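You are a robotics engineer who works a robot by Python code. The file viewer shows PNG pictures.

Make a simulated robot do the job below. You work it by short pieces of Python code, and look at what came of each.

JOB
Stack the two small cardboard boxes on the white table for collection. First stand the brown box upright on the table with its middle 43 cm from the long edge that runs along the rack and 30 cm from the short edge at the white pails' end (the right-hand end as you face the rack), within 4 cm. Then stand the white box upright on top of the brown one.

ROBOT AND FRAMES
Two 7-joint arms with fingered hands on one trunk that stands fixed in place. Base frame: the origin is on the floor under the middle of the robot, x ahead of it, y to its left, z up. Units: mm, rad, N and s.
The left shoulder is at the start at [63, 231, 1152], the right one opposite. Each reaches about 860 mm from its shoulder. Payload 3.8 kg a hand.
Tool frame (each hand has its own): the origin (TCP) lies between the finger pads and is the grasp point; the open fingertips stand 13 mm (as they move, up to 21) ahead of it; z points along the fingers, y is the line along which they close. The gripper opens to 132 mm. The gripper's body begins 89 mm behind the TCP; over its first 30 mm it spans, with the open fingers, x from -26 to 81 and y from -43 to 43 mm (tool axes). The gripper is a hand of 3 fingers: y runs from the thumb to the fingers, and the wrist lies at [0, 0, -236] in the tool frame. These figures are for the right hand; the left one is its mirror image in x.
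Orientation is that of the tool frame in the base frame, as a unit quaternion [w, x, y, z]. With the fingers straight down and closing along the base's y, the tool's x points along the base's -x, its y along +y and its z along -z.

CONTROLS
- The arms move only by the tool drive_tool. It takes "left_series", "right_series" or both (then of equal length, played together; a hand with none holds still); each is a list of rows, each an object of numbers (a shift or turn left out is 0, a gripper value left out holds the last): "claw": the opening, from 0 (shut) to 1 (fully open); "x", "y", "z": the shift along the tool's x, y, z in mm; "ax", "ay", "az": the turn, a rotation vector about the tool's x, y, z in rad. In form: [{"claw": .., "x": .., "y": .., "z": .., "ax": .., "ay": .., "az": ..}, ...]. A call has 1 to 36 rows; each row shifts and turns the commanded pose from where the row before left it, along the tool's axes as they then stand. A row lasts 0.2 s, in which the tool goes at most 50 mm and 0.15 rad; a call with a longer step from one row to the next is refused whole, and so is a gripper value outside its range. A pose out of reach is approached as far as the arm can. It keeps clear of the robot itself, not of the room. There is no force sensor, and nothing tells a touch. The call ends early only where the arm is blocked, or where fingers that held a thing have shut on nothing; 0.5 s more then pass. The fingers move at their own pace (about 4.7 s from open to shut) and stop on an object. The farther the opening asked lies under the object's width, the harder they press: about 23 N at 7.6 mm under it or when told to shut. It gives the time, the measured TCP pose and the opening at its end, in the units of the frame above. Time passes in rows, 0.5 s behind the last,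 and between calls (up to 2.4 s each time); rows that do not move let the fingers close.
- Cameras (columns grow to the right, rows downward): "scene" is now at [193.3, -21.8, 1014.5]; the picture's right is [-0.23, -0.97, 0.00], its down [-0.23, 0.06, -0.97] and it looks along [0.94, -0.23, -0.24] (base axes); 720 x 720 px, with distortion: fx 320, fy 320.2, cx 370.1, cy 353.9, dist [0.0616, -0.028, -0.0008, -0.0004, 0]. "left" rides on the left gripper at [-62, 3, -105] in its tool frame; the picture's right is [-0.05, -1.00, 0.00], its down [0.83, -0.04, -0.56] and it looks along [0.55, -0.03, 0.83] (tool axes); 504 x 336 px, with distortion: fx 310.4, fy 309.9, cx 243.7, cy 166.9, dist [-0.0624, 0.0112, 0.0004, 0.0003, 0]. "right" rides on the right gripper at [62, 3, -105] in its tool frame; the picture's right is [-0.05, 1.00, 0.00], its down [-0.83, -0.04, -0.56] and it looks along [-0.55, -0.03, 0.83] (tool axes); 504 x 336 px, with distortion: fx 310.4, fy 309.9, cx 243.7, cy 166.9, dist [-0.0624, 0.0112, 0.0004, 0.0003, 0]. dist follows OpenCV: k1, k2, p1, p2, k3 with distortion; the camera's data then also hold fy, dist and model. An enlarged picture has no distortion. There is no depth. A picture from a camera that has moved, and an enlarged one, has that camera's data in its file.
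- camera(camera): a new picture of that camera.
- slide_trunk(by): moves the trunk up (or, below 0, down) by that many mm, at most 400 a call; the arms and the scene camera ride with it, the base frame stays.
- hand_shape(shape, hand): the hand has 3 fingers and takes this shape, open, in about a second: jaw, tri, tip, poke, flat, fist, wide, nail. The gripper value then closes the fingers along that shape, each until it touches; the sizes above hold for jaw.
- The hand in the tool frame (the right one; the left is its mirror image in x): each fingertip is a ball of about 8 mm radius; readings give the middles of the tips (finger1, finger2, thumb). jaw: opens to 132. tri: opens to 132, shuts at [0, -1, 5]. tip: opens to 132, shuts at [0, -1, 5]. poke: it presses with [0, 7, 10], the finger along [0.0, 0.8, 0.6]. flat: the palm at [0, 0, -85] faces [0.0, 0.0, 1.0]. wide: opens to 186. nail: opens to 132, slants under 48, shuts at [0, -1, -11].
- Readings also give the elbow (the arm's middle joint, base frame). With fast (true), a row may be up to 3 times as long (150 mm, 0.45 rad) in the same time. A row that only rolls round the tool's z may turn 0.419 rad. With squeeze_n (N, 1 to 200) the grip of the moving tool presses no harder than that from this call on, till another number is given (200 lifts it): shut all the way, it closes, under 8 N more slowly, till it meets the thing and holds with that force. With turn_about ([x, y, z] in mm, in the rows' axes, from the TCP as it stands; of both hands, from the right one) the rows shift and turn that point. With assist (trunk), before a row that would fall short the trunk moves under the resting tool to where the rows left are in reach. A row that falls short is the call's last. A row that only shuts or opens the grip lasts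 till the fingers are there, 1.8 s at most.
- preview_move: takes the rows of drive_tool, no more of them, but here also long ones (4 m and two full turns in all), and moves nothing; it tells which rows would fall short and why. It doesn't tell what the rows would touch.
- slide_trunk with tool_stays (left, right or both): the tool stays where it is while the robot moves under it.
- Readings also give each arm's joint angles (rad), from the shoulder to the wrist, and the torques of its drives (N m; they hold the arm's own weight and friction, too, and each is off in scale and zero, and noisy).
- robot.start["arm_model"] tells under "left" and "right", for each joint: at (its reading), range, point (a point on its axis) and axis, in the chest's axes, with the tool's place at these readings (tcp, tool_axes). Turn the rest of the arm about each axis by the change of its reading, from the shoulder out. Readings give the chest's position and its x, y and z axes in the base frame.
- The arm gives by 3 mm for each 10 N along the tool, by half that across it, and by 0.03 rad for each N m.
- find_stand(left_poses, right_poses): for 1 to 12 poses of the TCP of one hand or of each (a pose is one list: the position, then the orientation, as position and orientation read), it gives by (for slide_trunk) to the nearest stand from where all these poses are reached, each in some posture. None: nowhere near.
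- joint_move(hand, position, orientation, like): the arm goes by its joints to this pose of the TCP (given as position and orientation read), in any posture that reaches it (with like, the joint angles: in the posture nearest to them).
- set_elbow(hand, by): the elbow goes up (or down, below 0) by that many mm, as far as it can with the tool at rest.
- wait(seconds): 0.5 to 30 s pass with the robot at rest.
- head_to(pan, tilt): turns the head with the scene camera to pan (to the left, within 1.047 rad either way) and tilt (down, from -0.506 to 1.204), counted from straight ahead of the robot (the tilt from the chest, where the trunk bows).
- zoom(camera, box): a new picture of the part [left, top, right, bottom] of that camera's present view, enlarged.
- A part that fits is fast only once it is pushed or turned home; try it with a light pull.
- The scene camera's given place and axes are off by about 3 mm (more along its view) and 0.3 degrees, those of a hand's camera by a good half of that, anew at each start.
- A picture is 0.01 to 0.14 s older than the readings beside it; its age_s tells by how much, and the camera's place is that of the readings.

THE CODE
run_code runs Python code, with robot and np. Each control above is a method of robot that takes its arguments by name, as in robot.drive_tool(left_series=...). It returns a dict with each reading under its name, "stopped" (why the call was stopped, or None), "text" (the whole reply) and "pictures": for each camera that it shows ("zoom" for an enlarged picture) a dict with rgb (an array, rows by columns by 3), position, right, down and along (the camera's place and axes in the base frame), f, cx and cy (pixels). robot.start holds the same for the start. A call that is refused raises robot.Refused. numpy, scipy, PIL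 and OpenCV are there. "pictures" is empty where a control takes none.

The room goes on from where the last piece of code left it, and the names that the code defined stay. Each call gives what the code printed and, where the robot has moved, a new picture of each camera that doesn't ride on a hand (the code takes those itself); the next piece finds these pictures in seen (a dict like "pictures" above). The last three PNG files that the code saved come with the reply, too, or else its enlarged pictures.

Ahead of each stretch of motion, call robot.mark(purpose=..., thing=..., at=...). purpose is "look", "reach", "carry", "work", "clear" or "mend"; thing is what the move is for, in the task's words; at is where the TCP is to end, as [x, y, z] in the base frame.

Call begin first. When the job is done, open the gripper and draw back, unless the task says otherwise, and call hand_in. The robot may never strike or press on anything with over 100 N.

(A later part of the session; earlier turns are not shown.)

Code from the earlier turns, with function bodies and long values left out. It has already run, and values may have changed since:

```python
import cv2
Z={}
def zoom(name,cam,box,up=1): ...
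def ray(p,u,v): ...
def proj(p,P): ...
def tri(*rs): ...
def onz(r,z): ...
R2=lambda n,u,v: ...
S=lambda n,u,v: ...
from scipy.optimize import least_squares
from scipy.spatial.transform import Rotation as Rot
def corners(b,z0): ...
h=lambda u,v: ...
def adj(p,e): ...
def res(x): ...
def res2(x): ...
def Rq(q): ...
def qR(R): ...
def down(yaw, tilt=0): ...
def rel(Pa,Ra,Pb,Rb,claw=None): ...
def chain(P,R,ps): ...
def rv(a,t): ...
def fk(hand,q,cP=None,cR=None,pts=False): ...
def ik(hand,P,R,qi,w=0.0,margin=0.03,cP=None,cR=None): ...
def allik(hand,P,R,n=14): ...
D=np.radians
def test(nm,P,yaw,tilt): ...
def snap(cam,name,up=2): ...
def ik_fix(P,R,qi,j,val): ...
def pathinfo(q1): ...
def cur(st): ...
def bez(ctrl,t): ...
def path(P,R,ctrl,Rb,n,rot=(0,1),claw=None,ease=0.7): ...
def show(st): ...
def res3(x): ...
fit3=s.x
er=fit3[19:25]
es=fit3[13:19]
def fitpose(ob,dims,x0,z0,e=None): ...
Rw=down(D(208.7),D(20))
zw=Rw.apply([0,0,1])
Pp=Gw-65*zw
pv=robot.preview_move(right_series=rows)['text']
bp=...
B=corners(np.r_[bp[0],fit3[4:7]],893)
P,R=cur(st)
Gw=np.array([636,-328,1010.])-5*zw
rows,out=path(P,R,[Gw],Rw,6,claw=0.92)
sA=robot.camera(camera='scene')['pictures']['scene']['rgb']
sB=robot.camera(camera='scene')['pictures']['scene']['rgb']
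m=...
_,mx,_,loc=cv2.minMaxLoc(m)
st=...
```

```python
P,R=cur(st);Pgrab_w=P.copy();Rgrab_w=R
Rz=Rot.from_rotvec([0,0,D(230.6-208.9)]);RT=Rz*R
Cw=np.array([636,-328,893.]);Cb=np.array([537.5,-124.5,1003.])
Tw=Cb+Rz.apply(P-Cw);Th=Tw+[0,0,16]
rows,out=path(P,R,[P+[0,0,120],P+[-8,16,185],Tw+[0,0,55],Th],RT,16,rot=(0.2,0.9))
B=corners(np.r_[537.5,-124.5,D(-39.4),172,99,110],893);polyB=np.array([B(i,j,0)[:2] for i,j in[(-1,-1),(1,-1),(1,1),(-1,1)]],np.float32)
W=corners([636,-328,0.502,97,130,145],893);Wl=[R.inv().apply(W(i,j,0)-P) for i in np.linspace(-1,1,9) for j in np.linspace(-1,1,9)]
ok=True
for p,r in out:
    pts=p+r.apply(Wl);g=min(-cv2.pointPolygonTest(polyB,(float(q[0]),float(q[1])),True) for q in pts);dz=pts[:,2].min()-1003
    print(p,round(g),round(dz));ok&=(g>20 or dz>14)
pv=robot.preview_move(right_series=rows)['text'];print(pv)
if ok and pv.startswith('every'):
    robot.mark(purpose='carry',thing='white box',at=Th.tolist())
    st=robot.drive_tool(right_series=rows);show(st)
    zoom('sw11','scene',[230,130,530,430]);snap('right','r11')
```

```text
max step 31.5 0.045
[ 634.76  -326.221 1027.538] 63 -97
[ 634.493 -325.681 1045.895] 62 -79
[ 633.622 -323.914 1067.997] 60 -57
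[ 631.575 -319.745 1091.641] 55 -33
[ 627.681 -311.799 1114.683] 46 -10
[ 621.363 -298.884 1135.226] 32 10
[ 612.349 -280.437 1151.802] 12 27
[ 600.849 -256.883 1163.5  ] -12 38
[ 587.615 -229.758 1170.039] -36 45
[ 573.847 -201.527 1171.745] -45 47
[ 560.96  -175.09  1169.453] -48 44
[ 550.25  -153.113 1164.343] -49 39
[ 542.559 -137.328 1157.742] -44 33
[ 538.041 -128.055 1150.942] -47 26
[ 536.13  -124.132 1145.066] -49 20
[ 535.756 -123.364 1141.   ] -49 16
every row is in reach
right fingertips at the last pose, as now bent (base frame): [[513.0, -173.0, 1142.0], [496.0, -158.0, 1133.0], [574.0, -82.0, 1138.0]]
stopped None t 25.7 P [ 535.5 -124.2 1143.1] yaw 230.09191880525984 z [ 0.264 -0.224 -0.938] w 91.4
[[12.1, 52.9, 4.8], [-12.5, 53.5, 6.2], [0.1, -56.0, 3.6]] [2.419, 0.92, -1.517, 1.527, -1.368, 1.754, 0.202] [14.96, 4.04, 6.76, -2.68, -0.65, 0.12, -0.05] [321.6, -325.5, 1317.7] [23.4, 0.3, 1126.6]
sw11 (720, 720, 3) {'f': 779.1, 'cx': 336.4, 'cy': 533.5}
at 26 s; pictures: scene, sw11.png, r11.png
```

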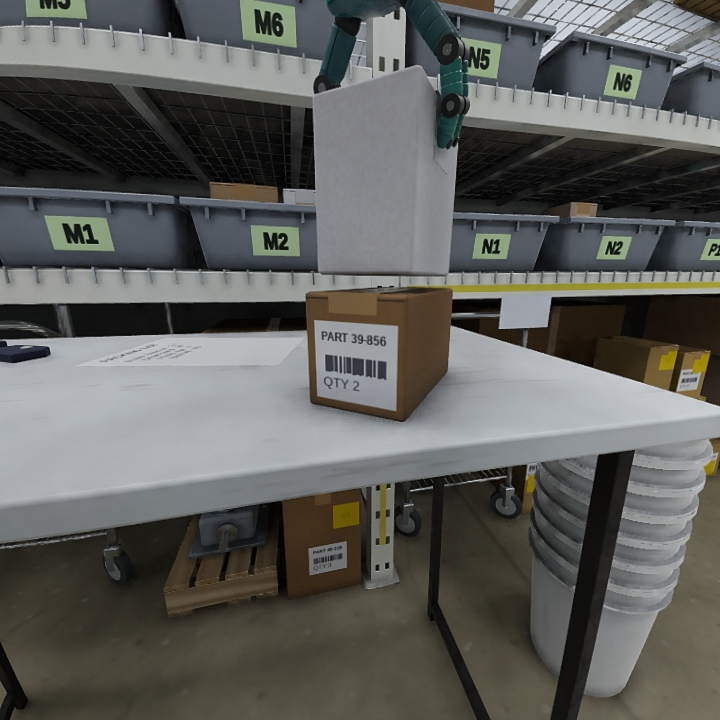

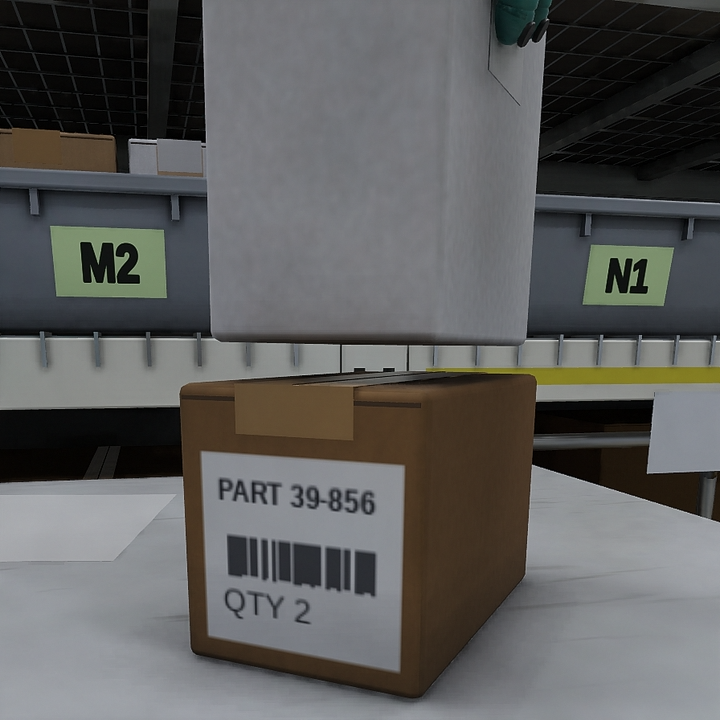

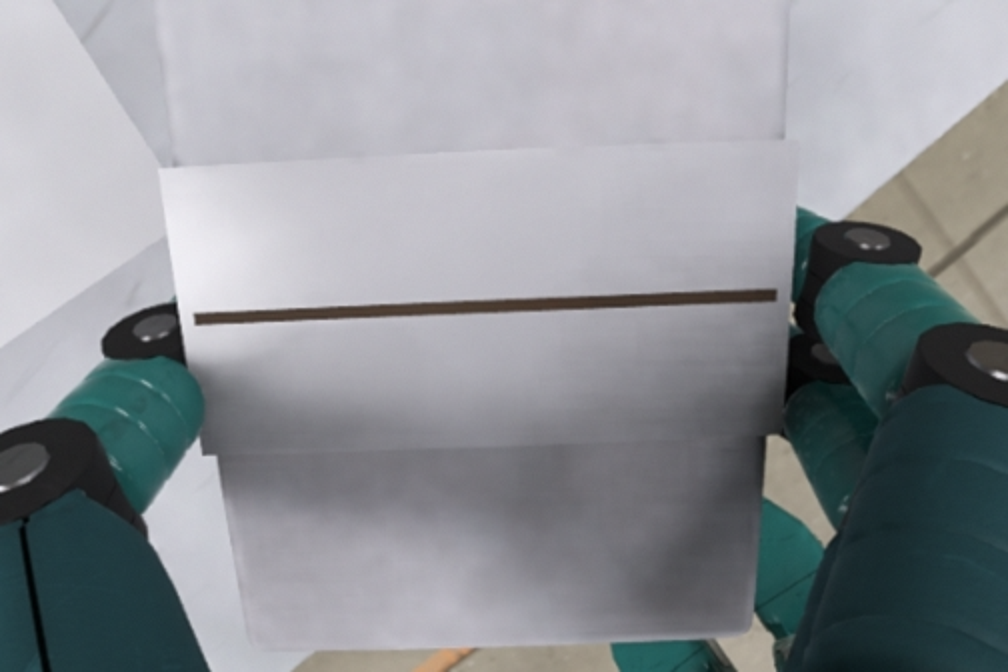

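```python
Z['s11']=seen['scene']
bp=fitpose([((-1,-1,0),'sw11',(417,700)),((1,-1,0),'sw11',(526,577)),((1,-1,1),'sw11',(538,374)),((-1,1,0),'sw11',(190,654)),((-1,1,1),'sw11',(178,383))],fit3[4:7],[540,-126,-0.7],fit3[0]);print(bp,np.degrees(bp[0][2]))
ob=[((-1,1,0),'sw11',(211,342)),((-1,-1,0),'sw11',(438,344)),((1,-1,0),'sw11',(527,346)),((-1,1,1),'s11',(312.5,95)),((-1,-1,1),'s11',(421,63))]
def f(x):
    B=corners(np.r_[x[:3],130,96,145.4],x[3]);out=[]
    for c,n,uv in ob:
        p=adj(Z[n],es);Q=B(*c);out+=list((proj(p,Q)[0]-uv)/p['f']*np.linalg.norm(Q-p['position']))
    return out
s=least_squares(f,[537,-124,-0.69,1020],x_scale='jac');print(s.x,np.degrees(s.x[2]),s.fun.round(1),'brown top',fit3[0]+fit3[6])
```

```text
(array([ 537.066, -123.463,   -0.692]), array([-0.5,  0.5, -0.4,  0.4,  0. ,  0.2,  0.4, -0. ,  0.5, -0. ])) -39.652724032997426
[ 537.2   -123.038   -0.699 1019.011] -40.06049873576041 [ 0.3  0.3  0.8 -0.3  0.4 -0.8 -1.2  0.4  0.1  0.2] brown top 1004.0357001472759
at 26 s; pictures: none, as the robot has not moved
```

```python
P,R=cur(st)
T=P+[0,0,-17]
rows,out=path(P,R,[T],R,4,ease=0.9)
robot.mark(purpose='carry',thing='white box',at=T.tolist())
st=robot.drive_tool(right_series=rows);show(st)
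zoom('sw12','scene',[290,200,470,380]);snap('right','r12')
```

```text
max step 5.7 0.0
stopped None t 27.0 P [ 536.6 -124.4 1125.9] yaw 230.03436433710948 z [ 0.264 -0.226 -0.938] w 91.4
[[12.1, 52.9, 4.8], [-11.6, 52.5, 5.1], [0.1, -56.0, 3.6]] [2.395, 0.923, -1.522, 1.56, -1.382, 1.731, 0.225] [12.51, 2.6, 5.3, -2.16, -0.12, 0.27, -0.02] [328.4, -330.2, 1312.9] [23.1, 0.4, 1126.7]
sw12 (720, 720, 3) {'f': 1286.0, 'cx': 320.5, 'cy': 612.4}
at 27 s; pictures: scene, sw12.png, r12.png
```

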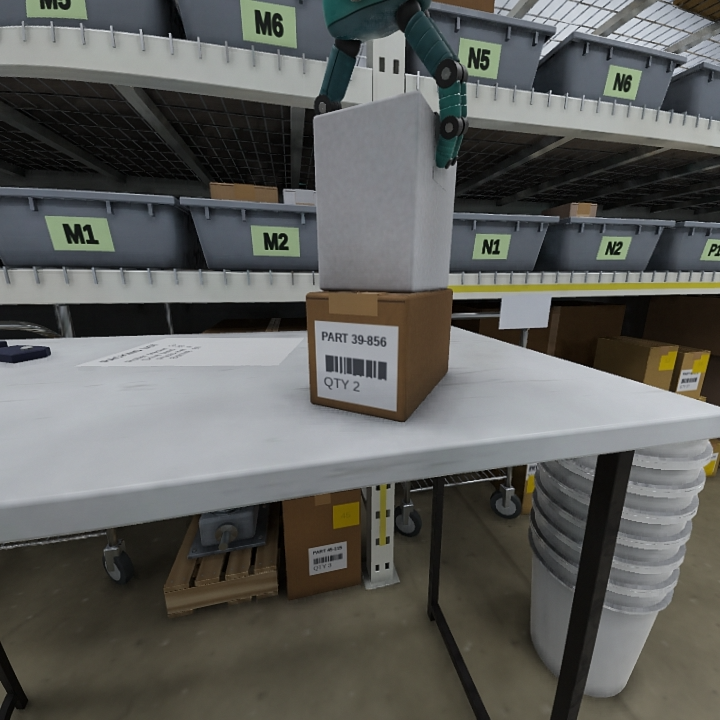

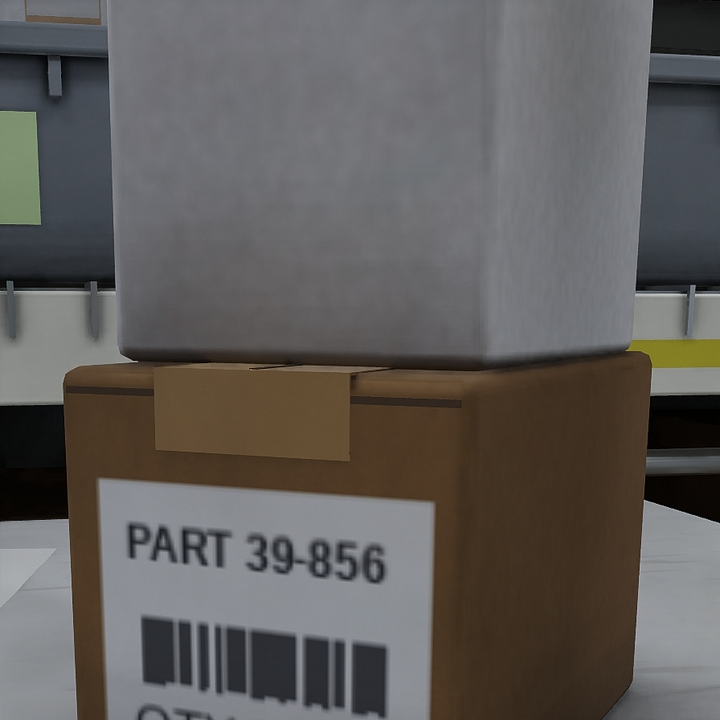

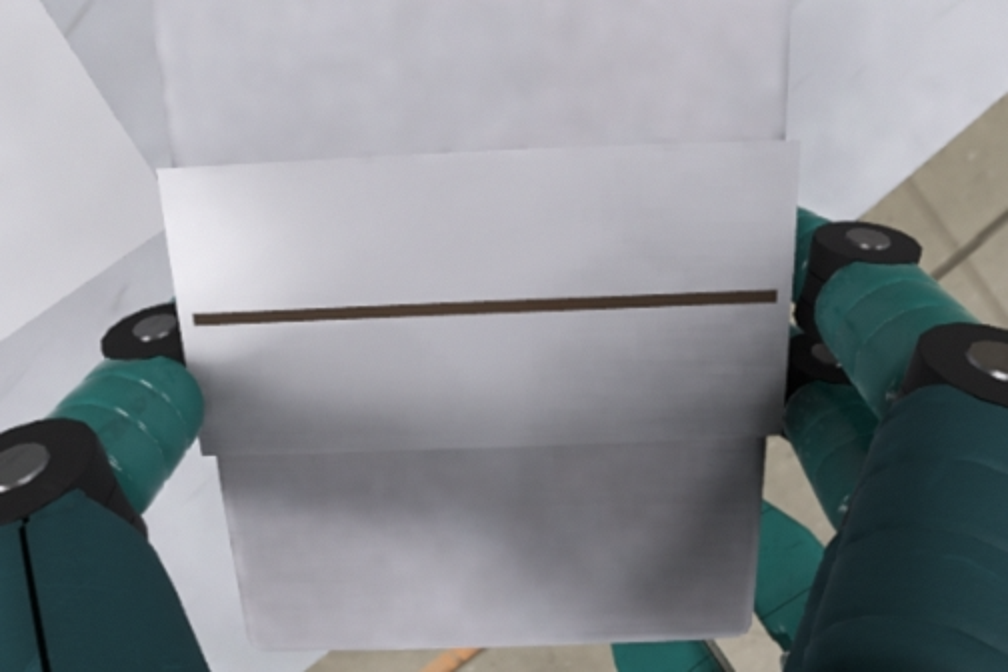

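```python
P,R=cur(st);zt_=R.apply([0,0,1])
E=np.array([455,-160,1245.])
rows,out=path(P,R,[P-60*zt_,P-115*zt_,E],down(D(240),D(24)),8,rot=(0.4,1))
print(np.array([p for p,r in out]))
rows=[{'claw':1.0}]+rows
pv=robot.preview_move(right_series=rows)['text'];print(pv)
if pv.startswith('every'):
    robot.mark(purpose='clear',thing='white box',at=E.tolist())
    st=robot.drive_tool(right_series=rows);show(st)
    zoom('sw13','scene',[200,70,570,440]);snap('right','r13')
```

```text
max step 25.3 0.051
[[ 533.399 -121.693 1137.233]
 [ 527.744 -117.482 1156.323]
 [ 519.77  -113.924 1179.383]
 [ 509.095 -114.04  1202.333]
 [ 495.489 -120.365 1221.56 ]
 [ 479.85  -133.04  1234.888]
 [ 464.903 -148.512 1242.178]
 [ 455.    -160.    1245.   ]]
every row is in reach
right fingertips at the last pose, as now bent (base frame): [[440.0, -212.0, 1244.0], [421.0, -201.0, 1235.0], [484.0, -112.0, 1241.0]]
stopped None t 30.3 P [ 455.5 -159.8 1244.6] yaw 240.40250165016585 z [ 0.355 -0.201 -0.913] w 130.7
[[12.0, 74.3, 5.1], [-11.7, 74.1, 4.5], [0.1, -75.2, 3.9]] [2.613, 1.114, -1.405, 1.709, -1.253, 1.915, 0.082] [10.18, 1.51, 5.13, -2.32, -0.35, -0.06, 0.03] [268.6, -375.1, 1359.7] [23.6, -0.9, 1125.6]
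sw13 (720, 720, 3) {'f': 634.7, 'cx': 331.3, 'cy': 547.5}
at 30 s; pictures: scene, sw13.png, r13.png
```

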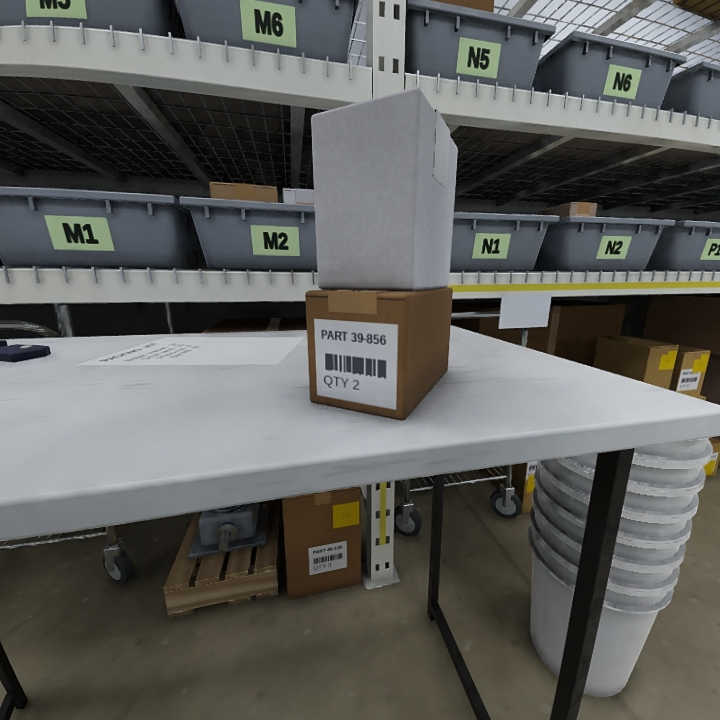

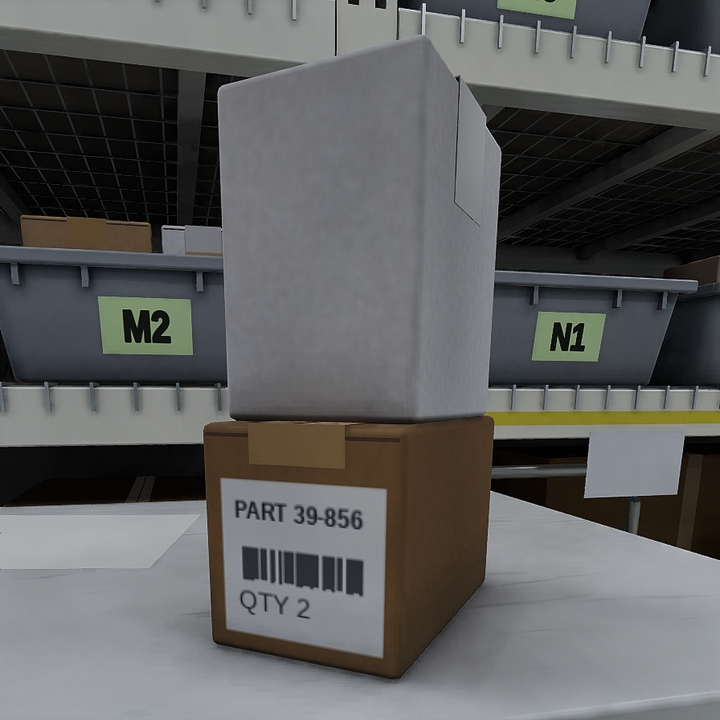

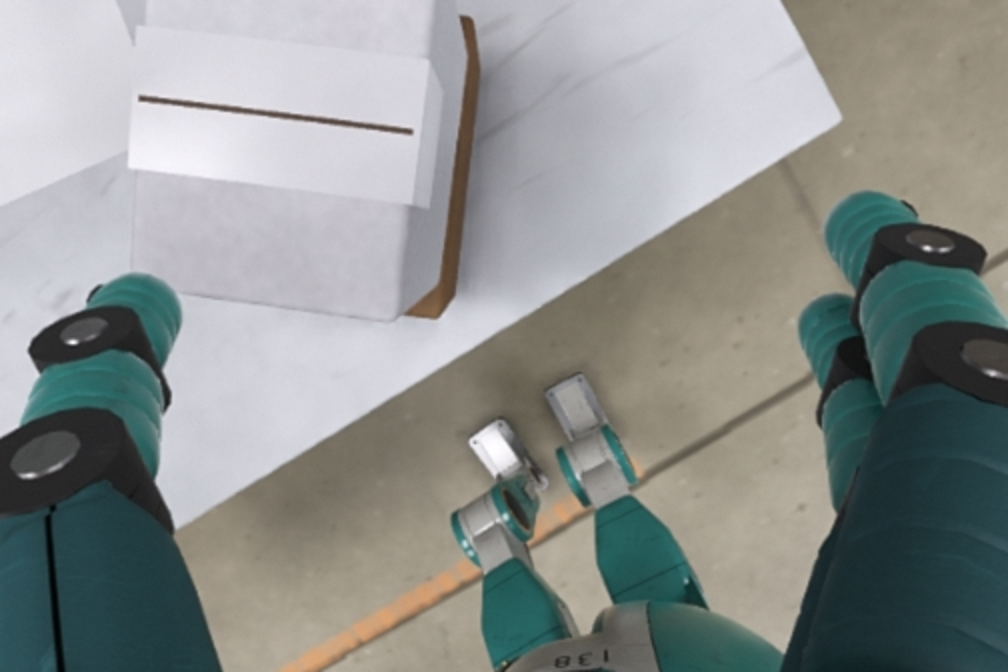

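```python
bp=fitpose([((-1,-1,0),'sw13',(399,681)),((1,-1,0),'sw13',(485,581)),((1,-1,1),'sw13',(495,416)),((-1,1,0),'sw13',(212,644)),((-1,1,1),'sw13',(203,422))],fit3[4:7],[540,-126,-0.7],fit3[0]);print(bp)
for p,q in ((Z['r13'],Z['rw']),(adj(Z['r13'],er),adj(Z['rw'],er))):
    c=onz(ray(p,*h(845,120)),893);fe=onz(ray(q,*h(1000,611)),893)
    print('white centre',(onz(ray(p,*h(139,98)),1148.5)+onz(ray(p,*h(413,132)),1148.5))/2,'corner',c,'far',fe,'from rack edge',fe[0]-bp[0][0],'from right end',bp[0][1]-c[1])
snap('scene','s14',1)
```

```text
(array([ 536.181, -123.155,   -0.684]), array([-0.6,  0.4, -0.3,  0.5, -0.1, -0.1,  0.6,  0. ,  0.3,  0. ]))
white centre [ 539.3 -124.2 1148.5] corner [ 396.9 -426.2  893. ] far [ 981.9 -120.2  893. ] from rack edge 445.7192480348376 from right end 303.04495357750136
white centre [ 536.35 -125.1  1148.5 ] corner [ 394.5 -426.6  893. ] far [ 967.3 -117.5  893. ] from rack edge 431.1192480348376 from right end 303.44495357750134
at 30 s; pictures: s14.png
```

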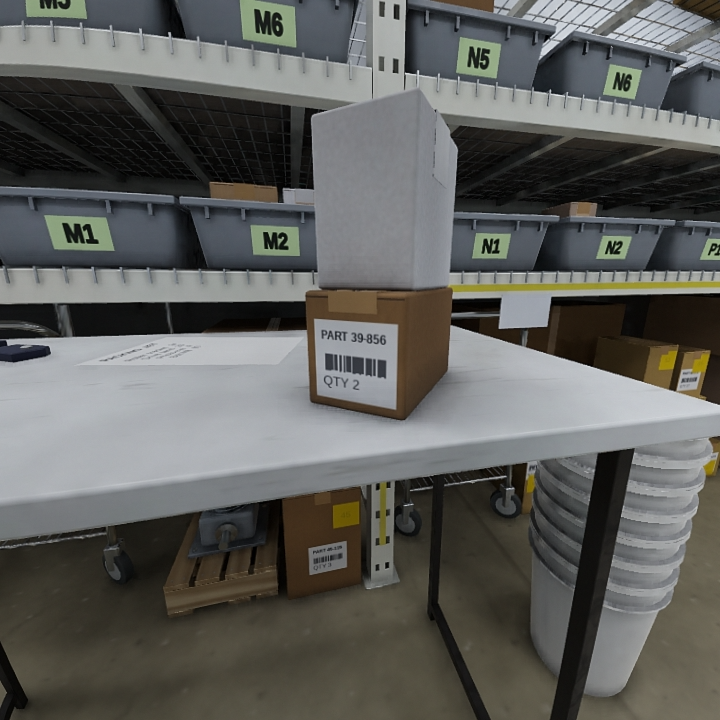

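Request:
hand_in()

```text
Handed in.
```

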